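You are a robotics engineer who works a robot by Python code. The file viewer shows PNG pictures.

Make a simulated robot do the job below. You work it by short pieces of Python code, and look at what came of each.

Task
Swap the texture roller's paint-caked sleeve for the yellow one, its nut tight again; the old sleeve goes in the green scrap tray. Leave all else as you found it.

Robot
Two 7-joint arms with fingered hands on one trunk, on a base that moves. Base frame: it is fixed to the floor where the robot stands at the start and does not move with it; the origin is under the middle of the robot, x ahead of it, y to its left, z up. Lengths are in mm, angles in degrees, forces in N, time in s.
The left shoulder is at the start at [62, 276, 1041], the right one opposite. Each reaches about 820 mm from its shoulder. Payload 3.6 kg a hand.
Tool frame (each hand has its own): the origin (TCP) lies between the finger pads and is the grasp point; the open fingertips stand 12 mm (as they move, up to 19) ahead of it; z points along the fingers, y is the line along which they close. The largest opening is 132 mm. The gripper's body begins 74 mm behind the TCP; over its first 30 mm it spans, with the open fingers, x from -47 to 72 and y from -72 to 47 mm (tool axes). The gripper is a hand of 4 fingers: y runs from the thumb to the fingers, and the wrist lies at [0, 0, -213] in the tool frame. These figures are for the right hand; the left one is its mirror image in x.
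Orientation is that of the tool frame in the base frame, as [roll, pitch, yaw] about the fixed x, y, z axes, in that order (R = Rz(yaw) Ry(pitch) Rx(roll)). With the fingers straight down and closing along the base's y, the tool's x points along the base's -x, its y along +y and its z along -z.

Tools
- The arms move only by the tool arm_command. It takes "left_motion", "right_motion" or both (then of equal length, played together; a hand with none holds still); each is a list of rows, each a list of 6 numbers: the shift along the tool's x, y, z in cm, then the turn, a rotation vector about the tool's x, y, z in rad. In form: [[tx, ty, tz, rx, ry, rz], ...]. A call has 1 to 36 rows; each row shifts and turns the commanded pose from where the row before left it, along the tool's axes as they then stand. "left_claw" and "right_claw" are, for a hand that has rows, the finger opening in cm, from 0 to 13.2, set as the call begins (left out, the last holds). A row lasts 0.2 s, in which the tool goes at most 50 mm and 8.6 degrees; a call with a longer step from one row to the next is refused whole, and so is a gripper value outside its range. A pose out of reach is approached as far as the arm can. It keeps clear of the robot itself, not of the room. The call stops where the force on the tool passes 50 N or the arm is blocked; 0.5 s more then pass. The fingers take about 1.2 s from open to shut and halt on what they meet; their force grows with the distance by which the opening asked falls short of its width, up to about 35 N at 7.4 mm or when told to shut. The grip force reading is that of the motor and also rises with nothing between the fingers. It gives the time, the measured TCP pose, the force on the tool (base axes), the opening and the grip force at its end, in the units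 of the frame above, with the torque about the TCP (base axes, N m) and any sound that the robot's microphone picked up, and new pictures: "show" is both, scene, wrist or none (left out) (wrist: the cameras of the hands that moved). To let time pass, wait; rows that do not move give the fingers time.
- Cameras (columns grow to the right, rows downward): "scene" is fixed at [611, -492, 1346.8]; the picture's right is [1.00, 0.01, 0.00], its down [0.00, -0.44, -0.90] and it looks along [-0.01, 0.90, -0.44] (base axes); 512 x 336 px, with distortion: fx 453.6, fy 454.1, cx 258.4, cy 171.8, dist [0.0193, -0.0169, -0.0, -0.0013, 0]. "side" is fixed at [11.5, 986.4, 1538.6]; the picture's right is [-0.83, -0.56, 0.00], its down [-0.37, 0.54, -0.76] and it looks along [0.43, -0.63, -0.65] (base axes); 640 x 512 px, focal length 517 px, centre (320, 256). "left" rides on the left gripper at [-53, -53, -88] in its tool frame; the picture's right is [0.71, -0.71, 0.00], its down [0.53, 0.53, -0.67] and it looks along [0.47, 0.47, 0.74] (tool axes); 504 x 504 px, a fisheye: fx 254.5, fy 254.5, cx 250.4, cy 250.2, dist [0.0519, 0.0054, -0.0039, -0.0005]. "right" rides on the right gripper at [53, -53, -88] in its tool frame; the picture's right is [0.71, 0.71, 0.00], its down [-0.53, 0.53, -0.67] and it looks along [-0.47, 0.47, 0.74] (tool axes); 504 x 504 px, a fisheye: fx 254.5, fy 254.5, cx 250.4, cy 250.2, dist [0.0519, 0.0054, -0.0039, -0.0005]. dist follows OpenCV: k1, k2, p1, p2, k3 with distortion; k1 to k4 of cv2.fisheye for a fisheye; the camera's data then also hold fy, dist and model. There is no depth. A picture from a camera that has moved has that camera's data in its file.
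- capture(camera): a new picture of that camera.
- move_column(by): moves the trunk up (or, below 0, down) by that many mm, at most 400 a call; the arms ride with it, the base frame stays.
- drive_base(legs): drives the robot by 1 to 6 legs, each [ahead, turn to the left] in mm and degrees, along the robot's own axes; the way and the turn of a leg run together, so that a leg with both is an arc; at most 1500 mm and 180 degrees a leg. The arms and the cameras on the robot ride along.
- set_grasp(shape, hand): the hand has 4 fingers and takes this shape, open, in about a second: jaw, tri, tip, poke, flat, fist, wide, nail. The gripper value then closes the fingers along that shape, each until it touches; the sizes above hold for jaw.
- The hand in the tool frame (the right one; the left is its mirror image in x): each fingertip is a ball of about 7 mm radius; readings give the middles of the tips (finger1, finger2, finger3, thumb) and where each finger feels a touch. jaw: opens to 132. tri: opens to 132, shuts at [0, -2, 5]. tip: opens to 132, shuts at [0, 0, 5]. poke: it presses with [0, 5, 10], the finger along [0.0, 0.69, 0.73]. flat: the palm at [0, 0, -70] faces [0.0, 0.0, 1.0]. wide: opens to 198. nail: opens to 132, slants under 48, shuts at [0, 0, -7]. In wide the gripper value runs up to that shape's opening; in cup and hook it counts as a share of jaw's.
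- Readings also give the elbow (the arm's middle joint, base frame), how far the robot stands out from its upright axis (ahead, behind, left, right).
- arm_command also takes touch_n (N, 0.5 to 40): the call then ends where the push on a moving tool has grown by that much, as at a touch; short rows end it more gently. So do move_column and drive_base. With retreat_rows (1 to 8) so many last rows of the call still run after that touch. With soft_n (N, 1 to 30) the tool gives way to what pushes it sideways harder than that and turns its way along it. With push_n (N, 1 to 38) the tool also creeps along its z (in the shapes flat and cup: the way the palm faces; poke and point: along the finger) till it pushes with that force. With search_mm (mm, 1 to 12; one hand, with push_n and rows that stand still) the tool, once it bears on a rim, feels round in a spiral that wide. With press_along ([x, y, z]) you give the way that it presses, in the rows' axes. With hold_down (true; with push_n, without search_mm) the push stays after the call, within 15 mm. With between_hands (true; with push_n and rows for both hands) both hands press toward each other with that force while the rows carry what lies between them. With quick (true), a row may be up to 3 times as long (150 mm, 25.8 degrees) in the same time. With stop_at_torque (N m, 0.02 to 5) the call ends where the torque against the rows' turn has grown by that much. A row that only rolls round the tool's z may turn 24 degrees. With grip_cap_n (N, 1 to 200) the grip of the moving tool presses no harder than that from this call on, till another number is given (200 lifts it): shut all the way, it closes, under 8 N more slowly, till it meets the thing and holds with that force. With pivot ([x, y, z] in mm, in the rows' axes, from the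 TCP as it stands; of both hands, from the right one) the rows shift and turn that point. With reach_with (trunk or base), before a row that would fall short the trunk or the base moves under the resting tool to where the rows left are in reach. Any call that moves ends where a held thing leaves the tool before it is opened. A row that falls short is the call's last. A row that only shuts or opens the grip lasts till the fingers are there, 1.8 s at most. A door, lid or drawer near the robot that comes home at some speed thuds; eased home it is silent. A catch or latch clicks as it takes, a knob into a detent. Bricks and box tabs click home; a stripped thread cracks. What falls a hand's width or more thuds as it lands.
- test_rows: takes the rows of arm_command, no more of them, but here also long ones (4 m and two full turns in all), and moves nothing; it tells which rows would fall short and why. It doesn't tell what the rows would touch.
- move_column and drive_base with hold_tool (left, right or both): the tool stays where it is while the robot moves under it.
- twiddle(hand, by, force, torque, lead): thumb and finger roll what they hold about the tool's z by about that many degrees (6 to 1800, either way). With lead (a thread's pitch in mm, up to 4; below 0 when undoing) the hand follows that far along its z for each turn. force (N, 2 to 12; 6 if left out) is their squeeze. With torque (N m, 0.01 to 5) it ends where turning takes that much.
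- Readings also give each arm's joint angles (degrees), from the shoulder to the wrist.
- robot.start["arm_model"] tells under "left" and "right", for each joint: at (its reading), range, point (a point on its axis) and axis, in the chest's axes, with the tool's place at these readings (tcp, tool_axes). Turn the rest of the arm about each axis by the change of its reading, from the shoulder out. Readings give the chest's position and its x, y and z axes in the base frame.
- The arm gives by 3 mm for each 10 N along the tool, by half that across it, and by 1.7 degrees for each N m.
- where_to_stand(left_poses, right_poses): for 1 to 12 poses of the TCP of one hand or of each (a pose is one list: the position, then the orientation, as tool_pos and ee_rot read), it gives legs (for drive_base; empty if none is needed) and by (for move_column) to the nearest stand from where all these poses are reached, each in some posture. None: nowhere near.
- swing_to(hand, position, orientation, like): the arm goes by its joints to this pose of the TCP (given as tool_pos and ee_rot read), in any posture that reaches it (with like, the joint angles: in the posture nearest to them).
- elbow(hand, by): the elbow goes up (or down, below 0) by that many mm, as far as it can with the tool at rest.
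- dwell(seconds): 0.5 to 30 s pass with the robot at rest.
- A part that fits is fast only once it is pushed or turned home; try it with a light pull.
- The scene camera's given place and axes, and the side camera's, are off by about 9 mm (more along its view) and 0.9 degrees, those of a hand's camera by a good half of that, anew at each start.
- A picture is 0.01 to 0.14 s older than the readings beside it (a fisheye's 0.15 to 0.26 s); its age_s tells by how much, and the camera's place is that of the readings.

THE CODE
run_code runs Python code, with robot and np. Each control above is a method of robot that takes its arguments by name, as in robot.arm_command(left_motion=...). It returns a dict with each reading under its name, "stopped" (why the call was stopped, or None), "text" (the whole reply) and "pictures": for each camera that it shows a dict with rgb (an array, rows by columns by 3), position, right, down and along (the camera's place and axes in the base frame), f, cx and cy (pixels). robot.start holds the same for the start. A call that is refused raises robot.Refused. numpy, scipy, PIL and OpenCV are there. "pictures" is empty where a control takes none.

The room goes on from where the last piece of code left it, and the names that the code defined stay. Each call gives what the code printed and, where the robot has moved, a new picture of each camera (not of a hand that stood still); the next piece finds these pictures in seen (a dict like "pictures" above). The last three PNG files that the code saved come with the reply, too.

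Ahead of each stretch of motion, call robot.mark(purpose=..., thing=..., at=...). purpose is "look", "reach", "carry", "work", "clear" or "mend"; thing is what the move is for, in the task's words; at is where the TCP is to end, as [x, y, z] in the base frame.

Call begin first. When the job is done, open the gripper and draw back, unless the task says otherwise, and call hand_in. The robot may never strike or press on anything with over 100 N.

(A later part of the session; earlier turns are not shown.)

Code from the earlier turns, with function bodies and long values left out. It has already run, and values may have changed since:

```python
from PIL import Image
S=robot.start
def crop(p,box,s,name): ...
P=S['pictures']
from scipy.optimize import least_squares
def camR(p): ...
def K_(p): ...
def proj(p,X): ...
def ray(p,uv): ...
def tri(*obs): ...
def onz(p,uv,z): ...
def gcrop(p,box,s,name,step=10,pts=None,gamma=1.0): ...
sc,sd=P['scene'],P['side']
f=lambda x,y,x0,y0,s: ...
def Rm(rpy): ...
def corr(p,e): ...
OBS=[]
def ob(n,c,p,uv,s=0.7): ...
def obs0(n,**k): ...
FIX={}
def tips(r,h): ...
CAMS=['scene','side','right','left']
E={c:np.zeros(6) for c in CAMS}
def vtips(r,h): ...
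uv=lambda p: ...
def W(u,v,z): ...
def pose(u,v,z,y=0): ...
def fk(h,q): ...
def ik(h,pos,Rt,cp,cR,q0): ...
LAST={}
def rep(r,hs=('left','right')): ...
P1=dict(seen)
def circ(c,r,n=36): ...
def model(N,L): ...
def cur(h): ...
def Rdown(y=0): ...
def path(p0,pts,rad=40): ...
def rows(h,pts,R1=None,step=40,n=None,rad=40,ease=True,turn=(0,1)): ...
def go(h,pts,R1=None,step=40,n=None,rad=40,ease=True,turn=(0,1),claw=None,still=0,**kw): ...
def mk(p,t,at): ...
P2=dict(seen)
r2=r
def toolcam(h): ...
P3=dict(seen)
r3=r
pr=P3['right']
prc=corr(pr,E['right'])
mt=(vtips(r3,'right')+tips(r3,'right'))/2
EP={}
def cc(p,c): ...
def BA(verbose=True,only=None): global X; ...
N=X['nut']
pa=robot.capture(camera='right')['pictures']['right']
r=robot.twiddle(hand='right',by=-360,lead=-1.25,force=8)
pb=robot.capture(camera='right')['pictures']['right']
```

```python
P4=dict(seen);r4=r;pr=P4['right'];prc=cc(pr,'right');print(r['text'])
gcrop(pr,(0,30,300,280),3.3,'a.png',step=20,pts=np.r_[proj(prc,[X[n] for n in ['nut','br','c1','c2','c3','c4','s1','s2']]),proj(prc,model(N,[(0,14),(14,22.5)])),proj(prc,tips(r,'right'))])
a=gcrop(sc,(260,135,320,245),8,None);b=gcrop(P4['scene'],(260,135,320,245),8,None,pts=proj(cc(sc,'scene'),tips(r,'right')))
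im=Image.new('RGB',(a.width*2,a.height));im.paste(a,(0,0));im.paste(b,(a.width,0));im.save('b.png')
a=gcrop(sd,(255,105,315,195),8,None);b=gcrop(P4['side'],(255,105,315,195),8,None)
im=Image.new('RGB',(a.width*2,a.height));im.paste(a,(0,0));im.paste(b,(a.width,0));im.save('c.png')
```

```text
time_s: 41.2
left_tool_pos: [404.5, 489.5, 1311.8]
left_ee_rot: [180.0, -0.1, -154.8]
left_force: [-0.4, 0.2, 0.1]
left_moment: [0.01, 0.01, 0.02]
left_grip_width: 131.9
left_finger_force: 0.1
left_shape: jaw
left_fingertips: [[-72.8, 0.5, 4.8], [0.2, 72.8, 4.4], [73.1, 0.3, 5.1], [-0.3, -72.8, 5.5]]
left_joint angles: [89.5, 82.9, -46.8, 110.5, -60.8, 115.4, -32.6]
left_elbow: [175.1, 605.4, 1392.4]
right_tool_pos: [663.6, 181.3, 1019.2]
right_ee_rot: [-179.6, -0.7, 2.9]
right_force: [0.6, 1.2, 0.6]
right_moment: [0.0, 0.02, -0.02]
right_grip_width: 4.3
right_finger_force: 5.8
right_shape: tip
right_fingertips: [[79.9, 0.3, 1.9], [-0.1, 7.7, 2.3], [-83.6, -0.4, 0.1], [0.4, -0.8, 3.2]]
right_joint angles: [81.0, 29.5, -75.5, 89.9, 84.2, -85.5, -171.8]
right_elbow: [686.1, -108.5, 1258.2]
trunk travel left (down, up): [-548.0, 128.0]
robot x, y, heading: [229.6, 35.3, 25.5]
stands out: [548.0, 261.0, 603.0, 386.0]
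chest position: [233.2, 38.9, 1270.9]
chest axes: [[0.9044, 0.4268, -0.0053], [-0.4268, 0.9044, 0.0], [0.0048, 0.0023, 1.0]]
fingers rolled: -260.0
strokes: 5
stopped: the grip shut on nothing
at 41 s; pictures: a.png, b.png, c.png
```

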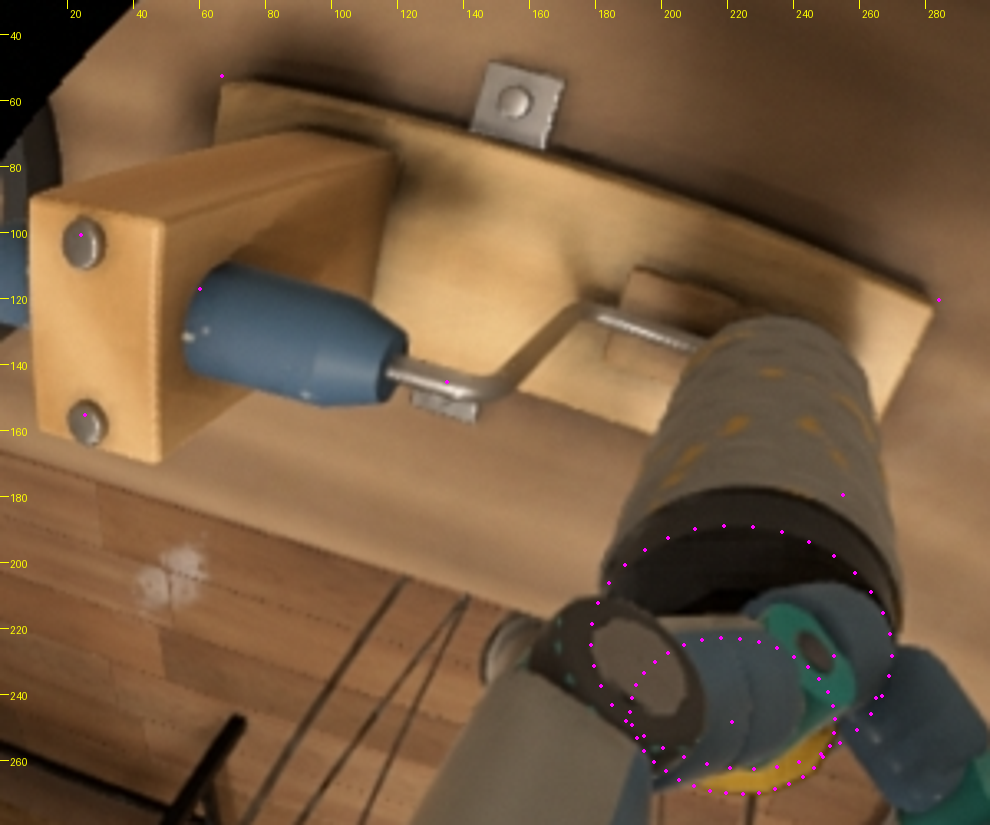

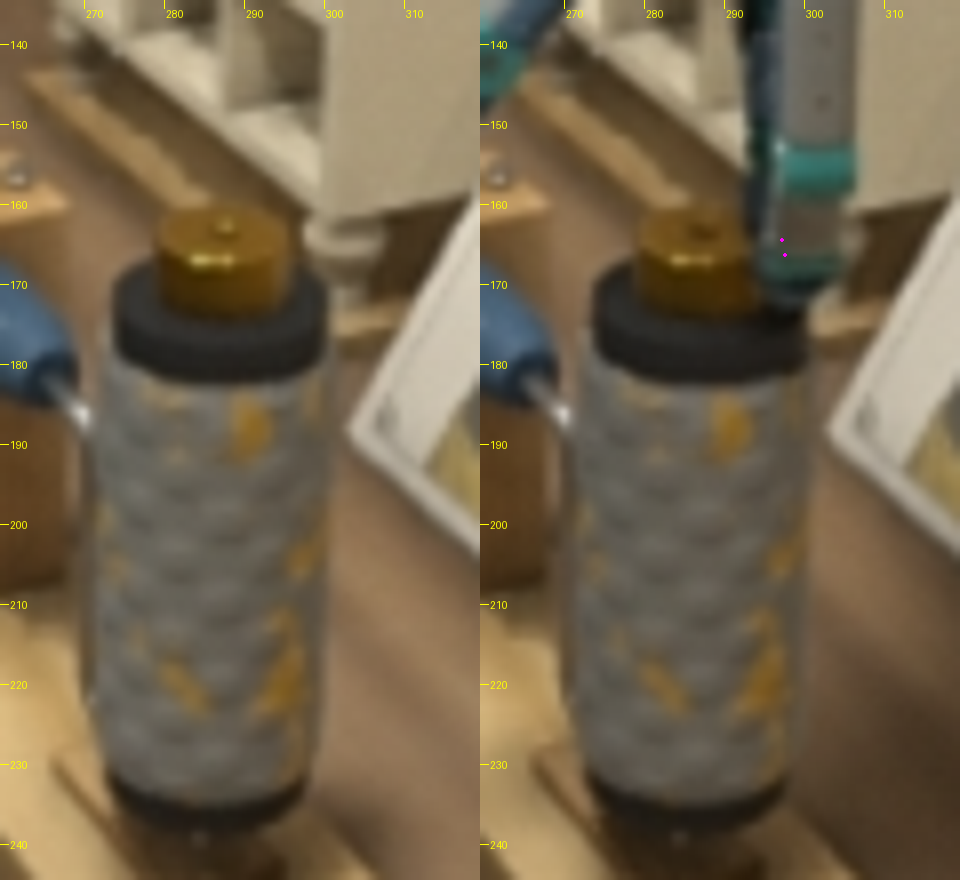

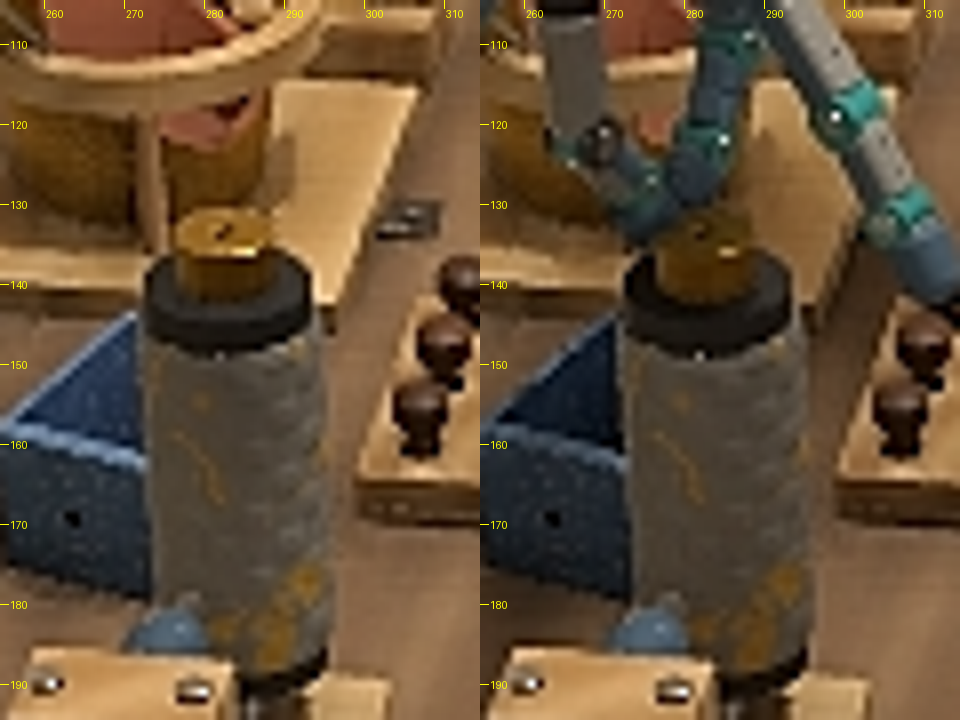

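```python
for n,q in dict(c3=(67.3,55.2),c4=(282.8,122.6),s1=(25.8,157.6),s2=(24.9,103.2)).items(): ob(n,'right',pr,q,0.6)
ob('br2','right',pr,(155.3,60.5),0.6);ob('br2','right',P1['right'],(263.3,152.8),0.8)
ob('p1','right',pr,(48.6,96.8),0.6);ob('p1','right',P3['right'],(333.2,292.5),0.6);ob('p1','right',P2['right'],(319,252.2),0.6);ob('p1','right',P1['right'],(286,178.5),0.6)
ob('p2','right',pr,(47.8,169.6),0.6);ob('p2','right',P3['right'],(382.6,263),0.6);ob('p2','right',P2['right'],(359.6,225.2),0.6);ob('p2','right',P1['right'],(308.5,160.8),0.6)
BA(only=['nut','c1','c1b','c3','c4','s1','s2','p1','p2','br','br2','yel','t3a','t3b','t2a','t2b'])
N=X['nut']
t=robot.test_rows(right_motion=[[0,0,0,0,0,np.radians(24)]]*14);print(t['text'][-600:])
```

```text
scene [-3.82  2.21  1.59 -0.81 -0.15 -0.13]
side [-2.69 -0.79  5.62  0.2   0.25  0.78]
right [-2.39  4.05  8.06 -0.25  0.27 -0.01]
left [ -3.08   1.4  -10.01  -0.24  -0.4   -0.09]
br [562.  254.5 843.6] [616.9  -8.4 843.6] [('sc', 0.2), ('si', 0.3), ('ri', 0.3), ('ri', 0.5), ('ri', 0.0), ('ri', 0.2)]
br2 [648.1 293.9 847. ] [711.5  -9.3 847. ] [('ri', 0.1), ('ri', 0.5)]
c1 [630.6 137.3 854.9] [ 629.2 -143.7  854.9] [('sc', 0.3), ('si', 0.2), ('ri', 0.1), ('ri', 0.3), ('ri', 0.2), ('ri', 0.2)]
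c1b [631.6 139.6 840.1] [ 631.1 -141.9  840.1] [('sc', 0.1), ('ri', 0.1)]
c3 [598.5 370.8 854.8] [699.3  81.4 854.8] [('si', 0.4), ('le', 0.4), ('ri', 0.1)]
c4 [693.6 167.  855.5] [ 698.8 -143.5  855.5] [('sc', 0.4), ('ri', 0.3), ('ri', 0.2), ('ri', 0.4), ('ri', 0.1), ('ri', 0.3)]
nut [ 646.9  183.4 1017.7] [ 663.5 -108.8 1017.7] [('sc', 0.4), ('si', 0.5), ('ri', 0.4), ('ri', 0.4), ('ri', 0.3), ('ri', 0.3)]
p1 [617.3 308.4 963.4] [689.8  17.  963.4] [('ri', 0.4), ('ri', 0.3), ('ri', 0.3), ('ri', 0.1)]
p2 [571.2 287.  963. ] [639.   17.1 963. ] [('ri', 0.2), ('ri', 0.3), ('ri', 0.2), ('ri', 0.4)]
s1 [569.7 305.2 965.6] [645.4  34.3 965.6] [('sc', 0.2), ('si', 0.2), ('ri', 0.2), ('ri', 0.1), ('ri', 0.2), ('ri', 0.3)]
s2 [604.1 321.5 965.1] [683.4  34.4 965.1] [('sc', 0.2), ('si', 0.2), ('ri', 0.5), ('ri', 0.3), ('ri', 0.0), ('ri', 0.1)]
yel [ 768.9 -228.3  941.7] [ 599.1 -533.3  941.7] [('si', 0.0), ('ri', 0.0)]
t2a [('ri', array([-0.9, -0.7])), ('sc', array([0., 0.]))]
t2b [('ri', array([-1.7,  1.9])), ('sc', array([-0.4, -0.6]))]
t3a [('ri', array([2.3, 2.6])), ('sc', array([0.2, 0.3]))]
t3b [('ri', array([2. , 0.5])), ('sc', array([-0.9, -0.9]))]
every row is in reach
right fingertips at the last pose, as now bent (base frame): [[735.0, 217.0, 1018.0], [667.0, 173.0, 1016.0], [588.0, 142.0, 1018.0], [663.0, 182.0, 1016.0]]
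at 41 s; pictures: scene, side
```

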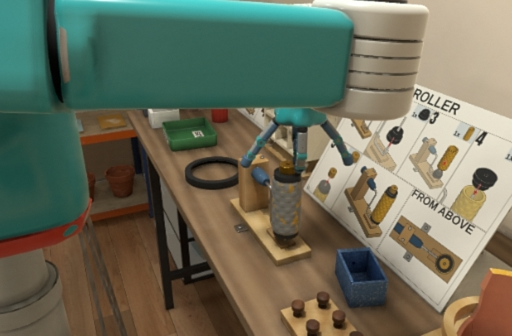

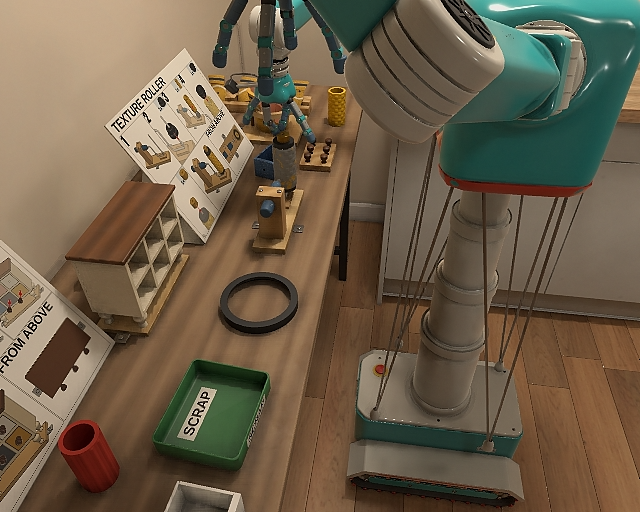

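```python
mk('mend',"the roller's nut",[647,183.5,1017.5])
r=robot.set_grasp(shape='jaw',hand='right');rep(r,('right',))
def roll(deg,dz=0,step=24):
    n=int(np.ceil(abs(deg)/step-1e-9));return [[0,0,dz/10/n,0,0,float(np.radians(deg/n))*0.9999]]*n
yaw=LAST['right_ee_rot'][2]
m=rows('right',[[647,183.5,1017.5]],Rm([180,0,yaw-15]),n=2,ease=False)+roll(312)
r=robot.arm_command(right_motion=m,right_claw=6.0,grip_cap_n=200);rep(r,('right',));print(r['right_fingertips'])
```

```text
t 42.1 stopped: None
right uvz [ 677.3 -117.9 1019. ] pos [663.2, 181.0, 1019.0] rot [-179.6, -0.7, 2.9] F [0.1, -0.2, 0.4] M [0.0, 0.01, 0.01] w 130.7 gf 0.0 q [81.0, 29.4, -75.5, 89.9, 84.2, -85.5, -171.8]
t 45.7 stopped: None
right uvz [ 664.8 -109.1 1017.4] pos [648.2, 183.7, 1017.4] rot [180.0, 0.3, 35.9] F [0.1, -0.2, 0.0] M [0.01, 0.01, 0.03] w 59.8 gf 0.1 q [67.1, 21.7, -56.6, 90.4, 69.2, -102.6, 153.3]
right joints allow a turn about the tool's z of: [20.0, -330.0]
[[36.9, -0.7, 4.6], [0.0, 36.1, 5.0], [-36.7, -0.3, 5.3], [0.2, -37.2, 5.6]]
at 46 s; pictures: scene, right, side
```

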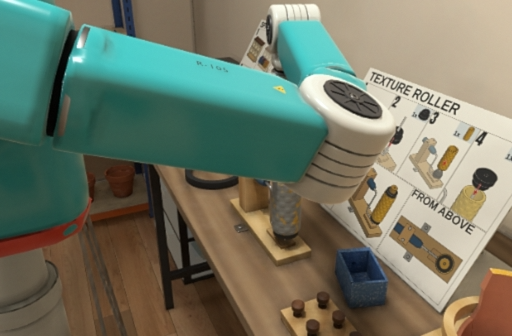

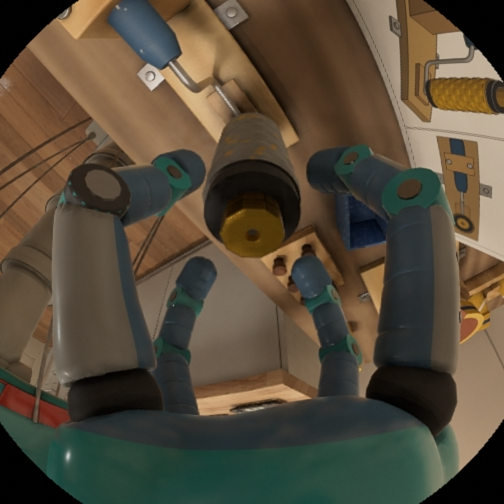

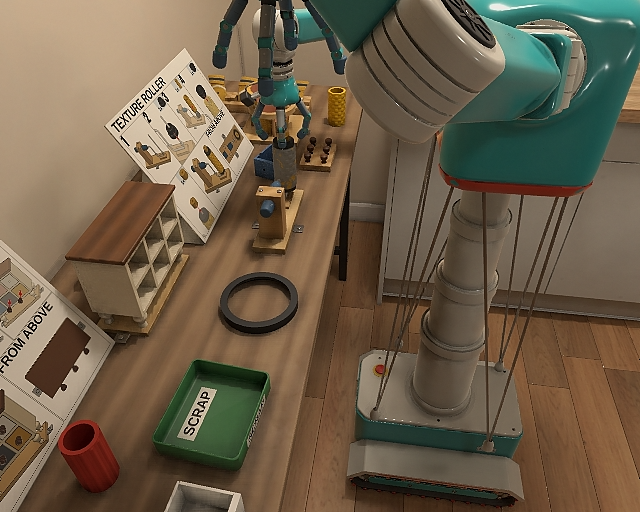

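```python
P5=dict(seen);r5=r;pr=P5['right'];prc=cc(pr,'right');print(r['right_elbow'],uv(np.array(r['right_elbow'])))
gcrop(pr,(170,140,340,300),5,'a.png',gamma=.7,pts=np.r_[proj(prc,model(N,[(0,14),(0,3.2),(15,22.5)])),proj(prc,tips(r,'right'))])
gcrop(pr,(50,0,320,170),3.5,'b.png',pts=proj(prc,[X[n] for n in ['br','br2','c1','c4','p1','p2']]))
```

```text
[664.3, -98.8, 1181.3] [ 559.4 -371.7 1181.3]
at 46 s; pictures: a.png, b.png
```

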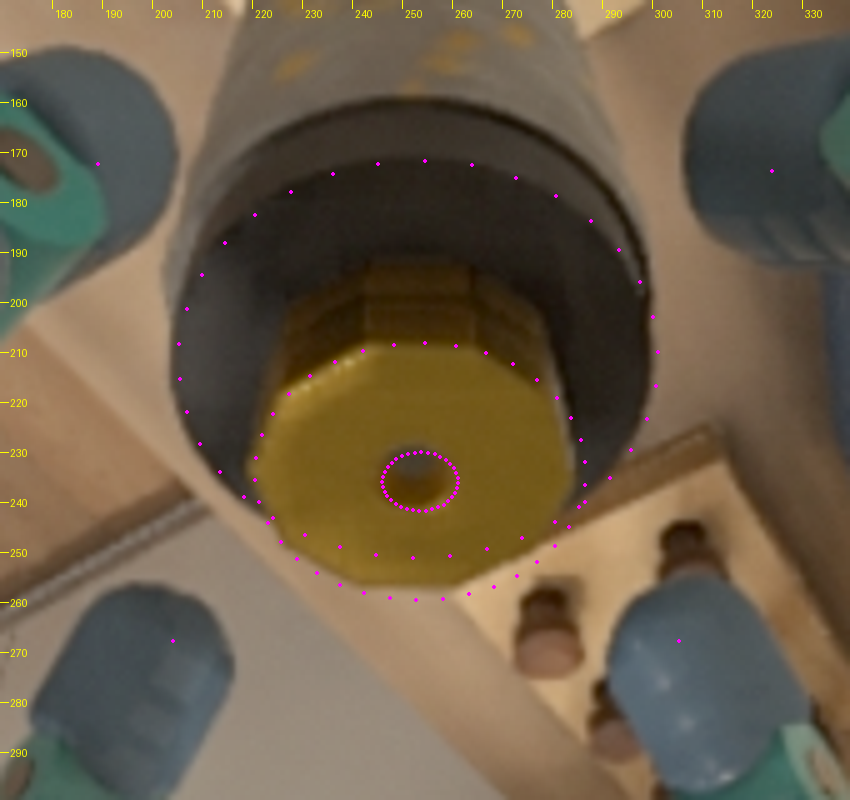

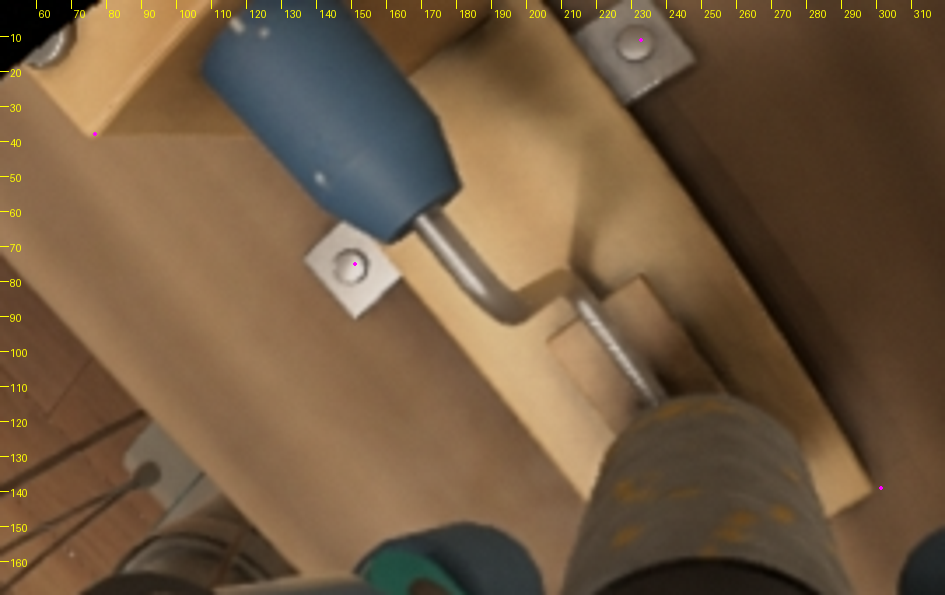

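```python
for n,q in dict(nut=(252.3,235),br=(149.6,75.4),br2=(230.7,11.9),c4=(298.7,139.6),p2=(75,38.6)).items(): ob(n,'right',pr,q,0.6)
BA(only=['nut']);N=X['nut']
prc=cc(pr,'right');p0,R0=cur('right');print(R0.T@(N-p0))
mk('work',"the roller's nut",[647,183.4,1017.5])
r=go('right',[[647,183.4,1017.3]],n=1,claw=34)
r=robot.arm_command(right_motion=[[0]*6],right_claw=0);rep(r,('right',));print(r['right_fingertips'])
pa=robot.capture(camera='right')['pictures']['right']
for i in range(5):
    r=robot.arm_command(right_motion=roll(-2.5));print(r['right_ee_rot'],r['right_force'],r['right_moment'],r['right_grip_width'],r['right_finger_force'],r['stopped'])
    if abs(r['right_moment'][2])>1.2: break
rep(r,('right',))
pb=robot.capture(camera='right')['pictures']['right']
gcrop(pa,(170,140,340,300),5,'a.png',gamma=.7);gcrop(pb,(170,140,340,300),5,'b.png',gamma=.7)
```

```text
scene [-3.47  2.5   1.72 -0.79 -0.19 -0.08]
side [-2.99 -1.03  5.94  0.19  0.27  0.76]
right [-2.55  4.21  7.9  -0.23  0.35  0.04]
left [ -2.88   1.48 -10.02  -0.26  -0.4   -0.09]
nut [ 646.9  183.6 1017.4] [ 663.6 -108.6 1017.4] [('sc', 0.3), ('si', 0.3), ('ri', 0.3), ('ri', 0.5), ('ri', 0.3), ('ri', 0.4), ('ri', 0.1)]
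[-1.10116045 -0.69490763  0.01693459]
t 46.4 stopped: None
right uvz [ 663.4 -107.7 1017.3] pos [646.3, 184.3, 1017.3] rot [179.9, 0.2, 36.1] F [-0.1, -0.3, -0.2] M [0.01, 0.01, -0.04] w 37.6 gf 13.2 q [67.0, 21.8, -56.7, 90.8, 69.2, -102.6, 153.5]
right joints allow a turn about the tool's z of: [20.0, -330.0]
t 47.8 stopped: None
right uvz [ 662.4 -109.3 1015.7] pos [646.1, 182.5, 1015.7] rot [180.0, 0.3, 36.6] F [0.3, 0.1, 0.1] M [-0.02, 0.0, 0.28] w 29.2 gf 35.1 q [67.0, 21.8, -56.8, 90.7, 69.1, -102.5, 153.0]
right_touch: [[13.3, 0.9, 3.3], [-0.7, 13.1, 3.2], [-13.4, -1.1, 2.8], [1.2, -12.5, 4.1]]
right joints allow a turn about the tool's z of: [20.0, -330.0]
[[16.5, 0.3, 2.8], [0.1, 16.2, 3.3], [-15.7, 0.4, 2.1], [0.0, -16.1, 2.6]]
[179.7, 0.3, 38.8] [1.2, -1.2, -0.6] [0.01, -0.01, 0.01] 29.1 34.5 None
[179.9, 0.2, 40.6] [1.7, -1.9, -0.3] [-0.02, 0.01, -0.18] 29.1 34.7 None
[179.9, 0.3, 42.9] [-0.6, -2.0, -0.5] [-0.06, -0.03, -0.32] 29.1 35.0 None
[179.8, 0.3, 45.6] [2.9, -1.2, 0.7] [-0.01, -0.01, -0.29] 29.0 34.9 None
[-180.0, 0.4, 48.1] [2.4, -1.5, 0.0] [-0.01, -0.05, -0.26] 29.0 35.2 None
t 50.6 stopped: None
right uvz [ 662.4 -109.2 1015.7] pos [646.0, 182.6, 1015.7] rot [-180.0, 0.4, 48.1] F [2.4, -1.5, 0.0] M [-0.01, -0.05, -0.26] w 29.0 gf 35.2 q [67.6, 22.2, -57.7, 90.9, 69.9, -101.7, 141.8]
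right_touch: [[12.4, -0.4, 3.4], [0.6, 13.1, 3.3], [-12.7, 0.3, 3.3], [-0.5, -12.5, 3.0]]
right joints allow a turn about the tool's z of: [30.0, -310.0]
at 51 s; pictures: scene, right, side, a.png, b.png
```

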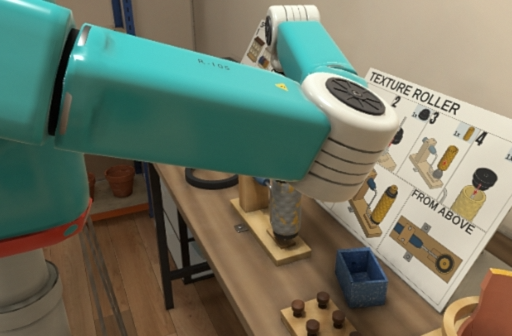

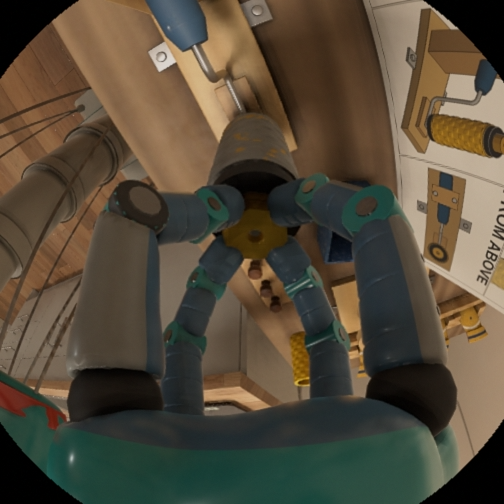

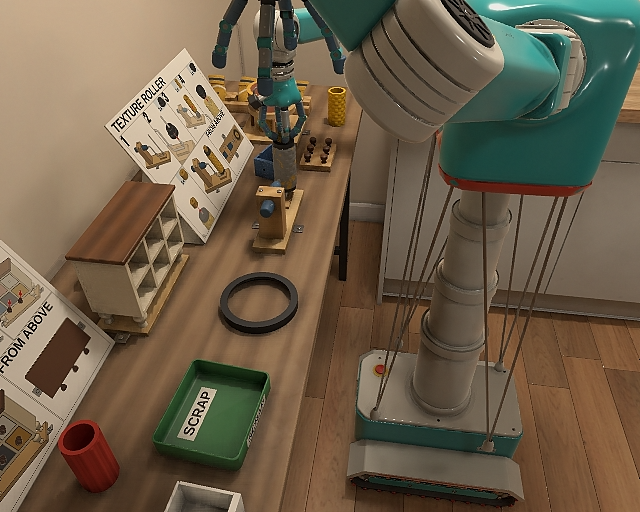

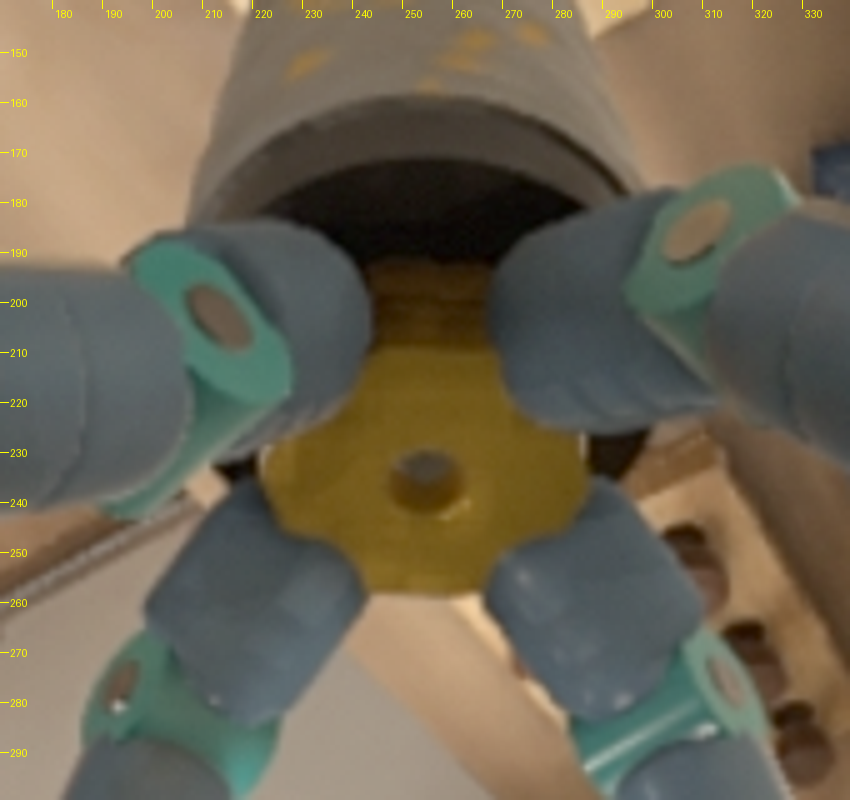

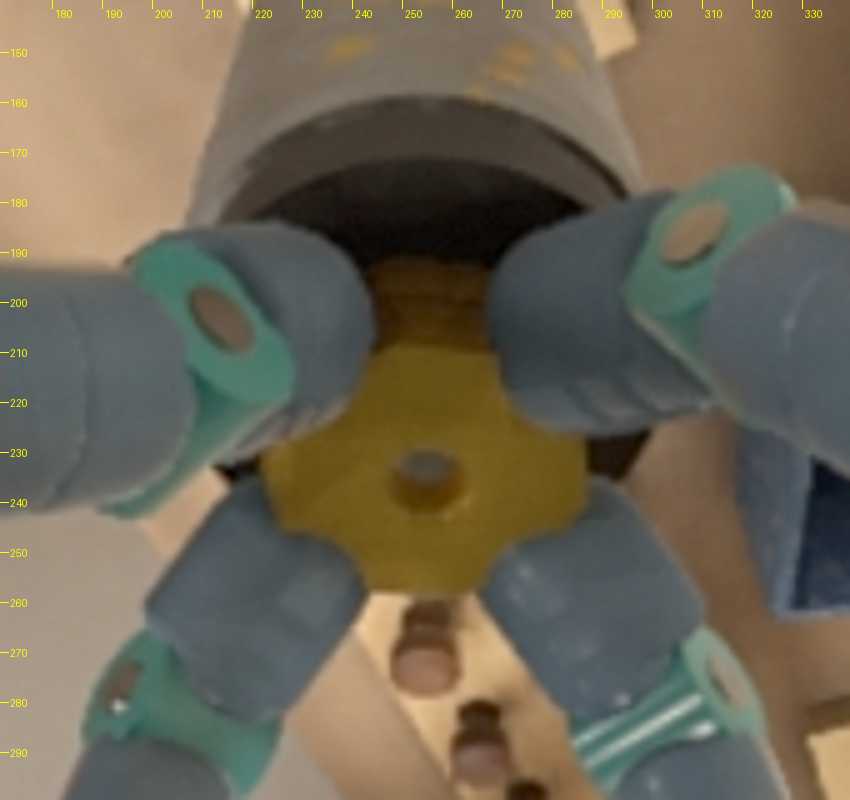

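```python
def rollcmd(h,deg,dz=0,pre=(),post=(),**kw):
    try:
        kw[h+'_motion']=list(pre)+roll(deg,dz,23.5)+list(post);r=robot.arm_command(**kw)
    except robot.Refused as e:
        print('refused',e);kw[h+'_motion']=list(pre)+roll(deg,0)+list(post);r=robot.arm_command(**kw)
    rep(r,(h,));return r
r=rollcmd('right',-300,-1.2);print(r['right_fingertips'])
pb=robot.capture(camera='right')['pictures']['right']
gcrop(pb,(170,140,340,300),5,'b.png',gamma=.7)
```

```text
t 53.5 stopped: None
right uvz [ 661.2 -108.9 1017.4] pos [644.8, 182.3, 1017.4] rot [179.6, -0.3, -11.7] F [1.1, -1.0, -3.4] M [0.01, 0.03, 0.0] w 29.0 gf 34.9 q [81.2, 28.3, -75.5, 91.6, 84.4, -86.4, -154.4]
right_touch: [[13.3, 0.2, 3.0], [0.1, 12.8, 2.9], [-12.3, 0.0, 3.3], [-0.2, -12.6, 2.4]]
right joints allow a turn about the tool's z of: [330.0, -10.0]
[[16.5, 0.3, 2.8], [0.1, 16.2, 3.3], [-15.7, 0.4, 2.1], [0.0, -16.1, 2.6]]
at 54 s; pictures: scene, right, side, b.png
```

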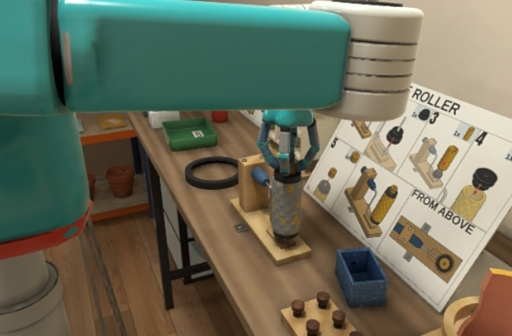

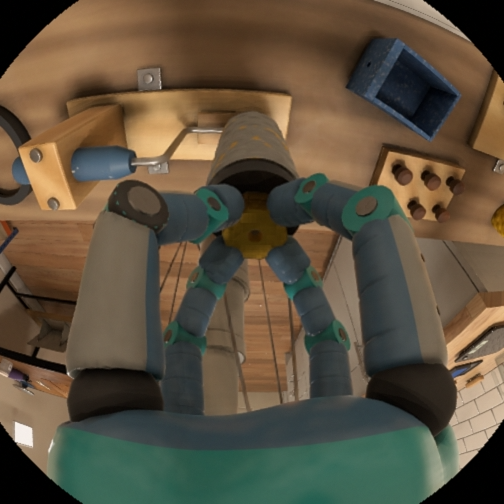

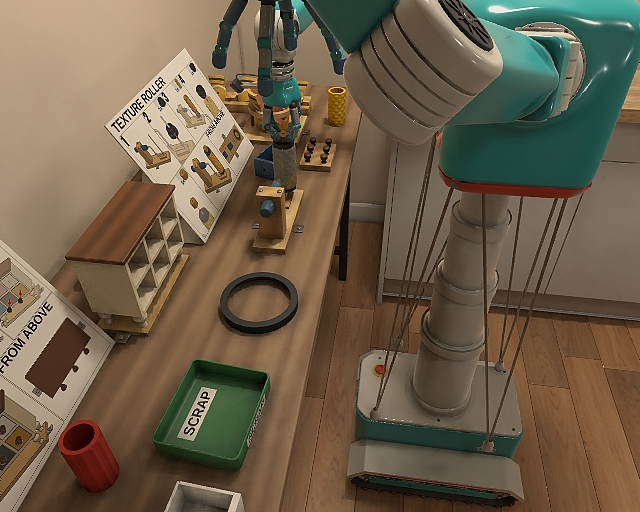

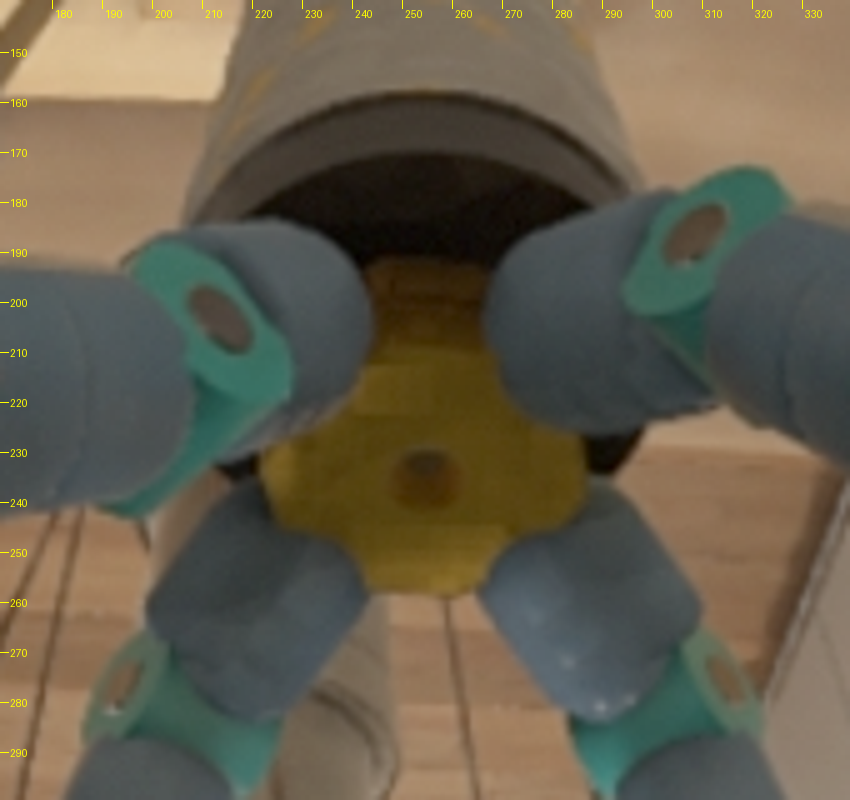

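```python
Z=[[0]*6]
shots=[]
def short(r,h='right'):
    LAST.update({k:v for k,v in r.items() if k!='pictures'})
    print(r['time_s'],r[h+'_tool_pos'],r[h+'_ee_rot'],'F',r[h+'_force'],'M',r[h+'_moment'],'w',r[h+'_grip_width'],r[h+'_finger_force'],'q7',r[h+'_joint angles'][6],r['stopped'] or '')
def undo(down,up,deg=300):
    r=robot.arm_command(right_motion=Z+roll(deg,down,23.5),right_claw=4.2);short(r)
    r=robot.arm_command(right_motion=Z,right_claw=0,grip_cap_n=12);short(r)
    r=robot.arm_command(right_motion=roll(-deg,-up,23.5)+Z*2);short(r)
    shots.append(robot.capture(camera='right')['pictures']['right'])
    return r
for i in range(2):
    r=undo(1.0,2.0)
    if r['right_force'][2]>-2 or r['stopped']: break
print(r['text'][-400:])
def strip(L,box=(200,145,310,270),s=4,name='a.png',gamma=.6):
    ims=[gcrop(p,box,s,None,gamma=gamma) for p in L];im=Image.new('RGB',(sum(i.width for i in ims),ims[0].height))
    for k,i in enumerate(ims): im.paste(i,(k*i.width,0))
    im.save(name)
strip([pb]+shots)
```

```text
58.2 [646.0, 182.7, 1017.7] [180.0, 0.2, 48.8] F [-0.9, 0.0, 0.2] M [-0.03, -0.01, -0.02] w 42.7 0.0 q7 141.6 
59.5 [645.9, 182.5, 1018.0] [180.0, 0.2, 48.8] F [0.3, 0.1, 0.6] M [0.03, 0.01, -0.01] w 23.0 8.4 q7 141.6 
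63.0 [645.7, 183.4, 1018.9] [-179.8, 0.2, -11.3] F [0.2, 5.1, -2.9] M [0.05, -0.02, -0.04] w 21.5 12.0 q7 -155.0 
68.0 [646.2, 183.4, 1019.2] [179.9, 0.3, 48.2] F [-0.6, 0.1, 0.2] M [0.0, 0.02, 0.01] w 40.8 0.0 q7 141.5 
69.0 [644.9, 184.1, 1016.4] [-179.9, 0.3, 48.4] F [-0.9, -0.2, 0.6] M [-0.01, -0.04, 0.0] w 22.6 8.3 q7 141.4 
72.2 [646.6, 183.3, 1019.7] [-179.9, -0.2, -11.3] F [2.5, 1.2, -4.2] M [0.02, -0.05, -0.03] w 21.2 11.9 q7 -154.8 
[79.4, 27.9, -74.0, 91.6, 82.6, -87.3, -154.8]
right_elbow: [683.8, -100.8, 1251.8]
right joints allow a turn about the tool's z of: [330.0, -10.0]
trunk travel left (down, up): [-549.0, 127.0]
robot x, y, heading: [229.6, 35.3, 25.5]
stands out: [542.0, 261.0, 603.0, 378.0]
chest position: [234.3, 40.7, 1274.2]
chest axes: [[0.9043, 0.4268, -0.0058], [-0.4268, 0.9044, 0.0], [0.0052, 0.0024, 1.0]]
at 72 s; pictures: scene, right, side, a.png
```

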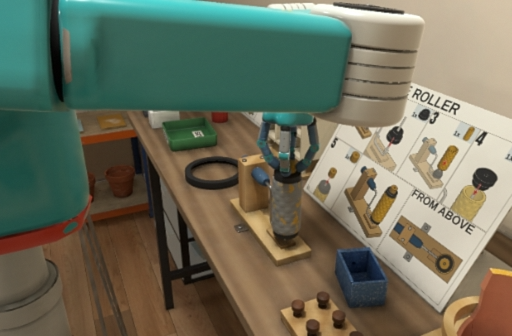

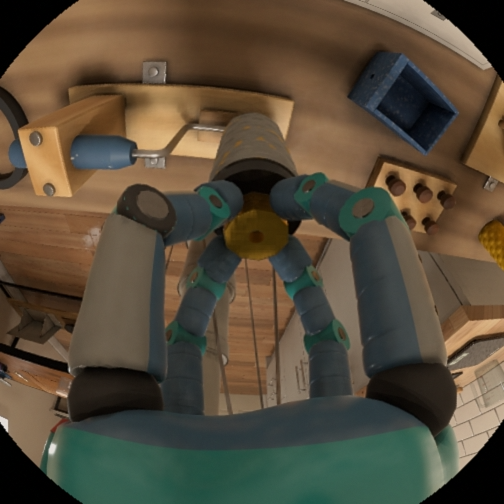

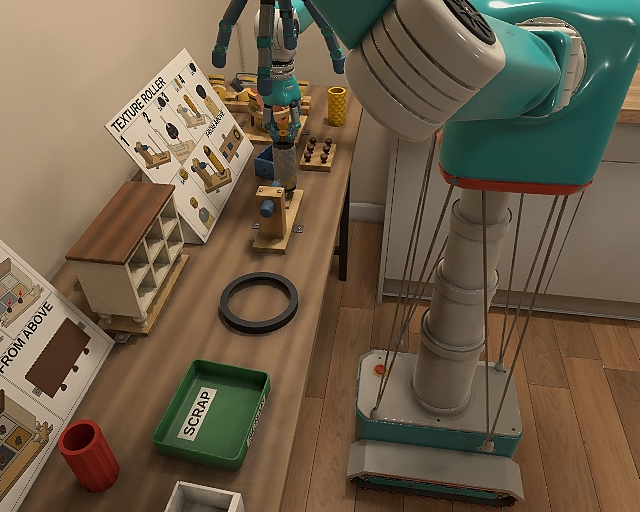

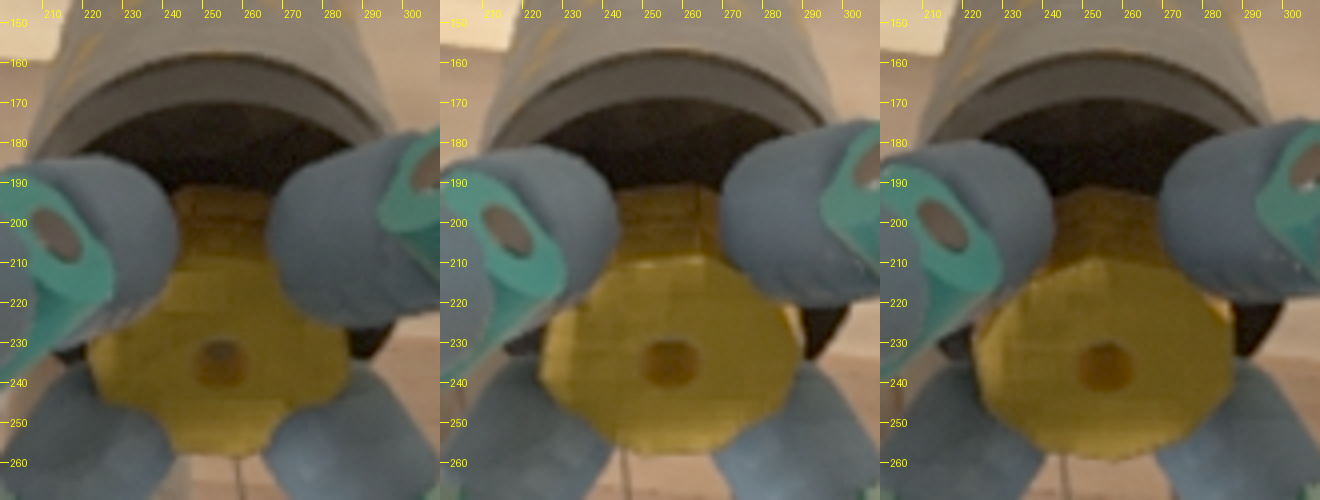

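```python
for i in range(4):
    r=undo(1.0,2.0)
    ex=[l for l in r['text'].split('\n') if 'sound' in l or 'heard' in l or 'mean' in l];print(ex)
    if r['right_force'][2]>-2 or r['stopped']: break
print(len(shots));strip(shots[-3:])
```

```text
77.2 [646.1, 182.4, 1020.9] [-180.0, 0.1, 48.1] F [0.0, 0.1, -1.0] M [0.02, -0.01, 0.0] w 41.6 0.0 q7 141.5 
78.5 [645.7, 182.8, 1020.5] [180.0, 0.1, 48.5] F [-0.5, 0.2, 0.3] M [0.01, 0.03, 0.03] w 22.2 8.5 q7 141.3 
81.6 [647.2, 184.0, 1021.9] [179.7, -0.1, -11.5] F [2.4, 1.4, -4.5] M [0.01, -0.04, -0.06] w 20.7 12.1 q7 -154.8 
['left_mean force: [-0.1, 0.01, 0.01]', 'right_mean force: [1.54, 1.23, -4.06]']
86.2 [645.4, 182.7, 1021.4] [179.8, 0.2, 48.5] F [-0.8, 0.4, -0.5] M [-0.01, 0.01, -0.02] w 43.1 0.1 q7 141.4 
87.8 [644.9, 182.4, 1021.2] [179.8, 0.3, 48.5] F [-0.3, 0.9, 0.0] M [0.02, 0.04, -0.01] w 22.7 8.2 q7 141.5 
90.9 [644.4, 183.2, 1023.5] [179.6, 0.0, -11.6] F [-0.7, 0.0, 0.0] M [0.0, -0.02, -0.04] w 22.2 11.7 q7 -154.8 
['left_mean force: [0.26, -0.14, -0.23]', 'right_mean force: [0.16, 0.85, -0.68]']
4
at 91 s; pictures: scene, right, side, a.png
```

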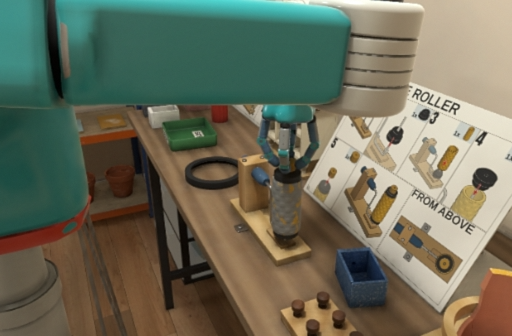

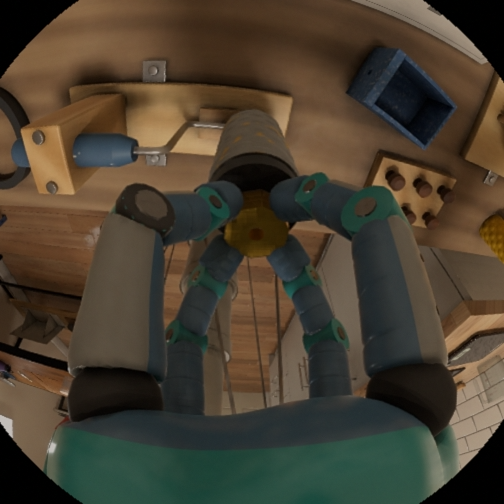

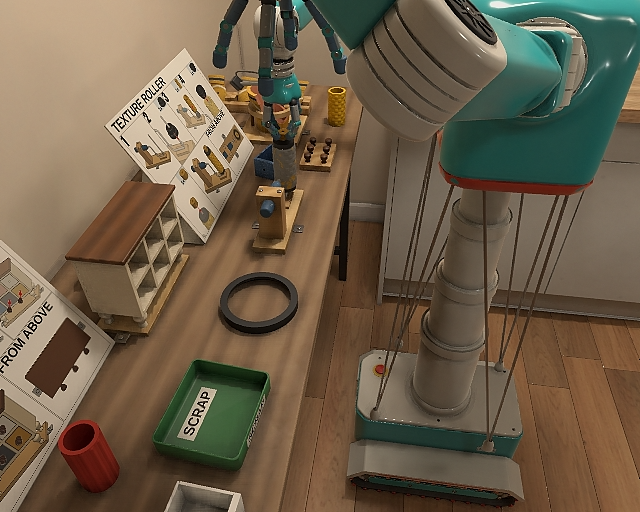

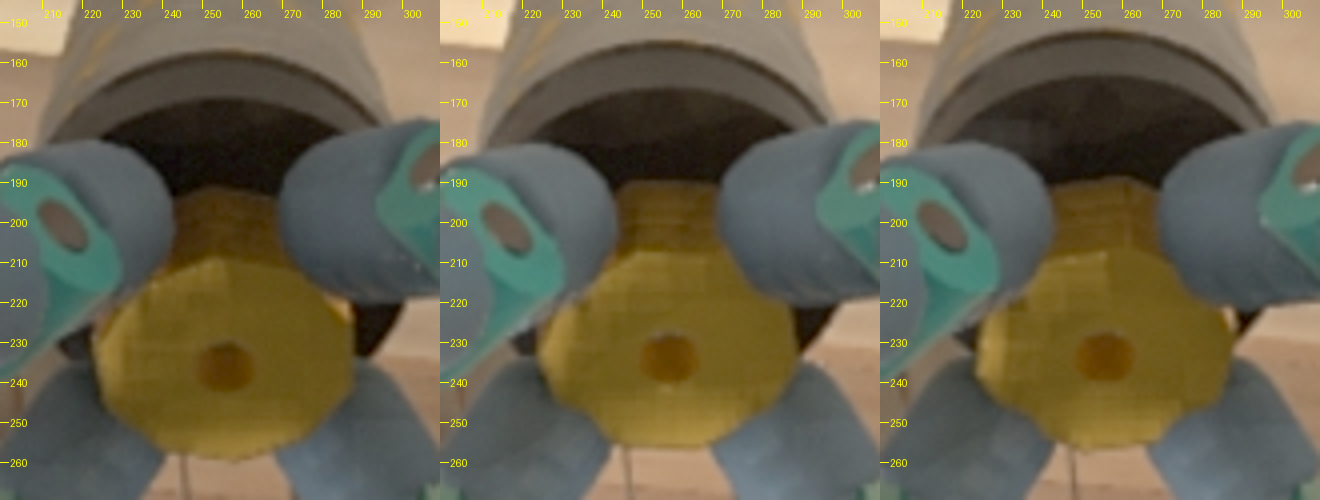

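```python
NUTS=W(588,-198,0)
mk('carry',"the roller's nut",NUTS+[0,0,857])
pfree,Rfree=cur('right')
r=robot.arm_command(right_motion=[[0,0,-.4,0,0,0]]*5,touch_n=5);rep(r,('right',))
pl=robot.capture(camera='right')['pictures']['right'];pls=robot.capture(camera='scene')['pictures']['scene'];rl=r
if not r['stopped'] and r['right_force'][2]>-2.5:
    p0,R0=cur('right')
    r=go('right',[p0+[0,0,22],NUTS+[0,0,1060],NUTS+[0,0,875]],Rdown(0),rad=45,turn=(0,.75))
gcrop(pl,(170,100,340,280),5,'a.png',gamma=.7);gcrop(pls,(255,110,320,200),9,'b.png')
```

```text
t 92.3 stopped: None
right uvz [ 662.  -110.1 1043.5] pos [646.0, 181.6, 1043.5] rot [179.6, 0.0, -11.7] F [0.5, -0.1, -0.3] M [0.02, -0.02, 0.03] w 22.1 gf 11.8 q [82.3, 29.0, -73.5, 92.1, 86.1, -88.5, -154.3]
right_touch: [[12.4, -0.4, 4.0], [0.6, 12.6, 4.8], [-11.9, 0.2, 3.8], [-0.1, -12.1, 5.6]]
right joints allow a turn about the tool's z of: [330.0, -10.0]
t 99.3 stopped: None
right uvz [ 588.4 -195.5  874.7] pos [615.7, 73.0, 874.7] rot [179.8, 0.0, -154.5] F [-0.1, 0.4, -1.0] M [0.0, 0.04, 0.0] w 22.3 gf 11.9 q [56.3, 37.7, -79.1, 106.2, 61.7, -79.3, -9.5]
right_touch: [[13.4, -0.2, 5.3], [0.1, 12.5, 5.1], [-11.7, -0.5, 4.2], [-0.1, -13.7, 5.1]]
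right joints allow a turn about the tool's z of: [220.0, -170.0]
at 99 s; pictures: scene, right, side, a.png, b.png
```

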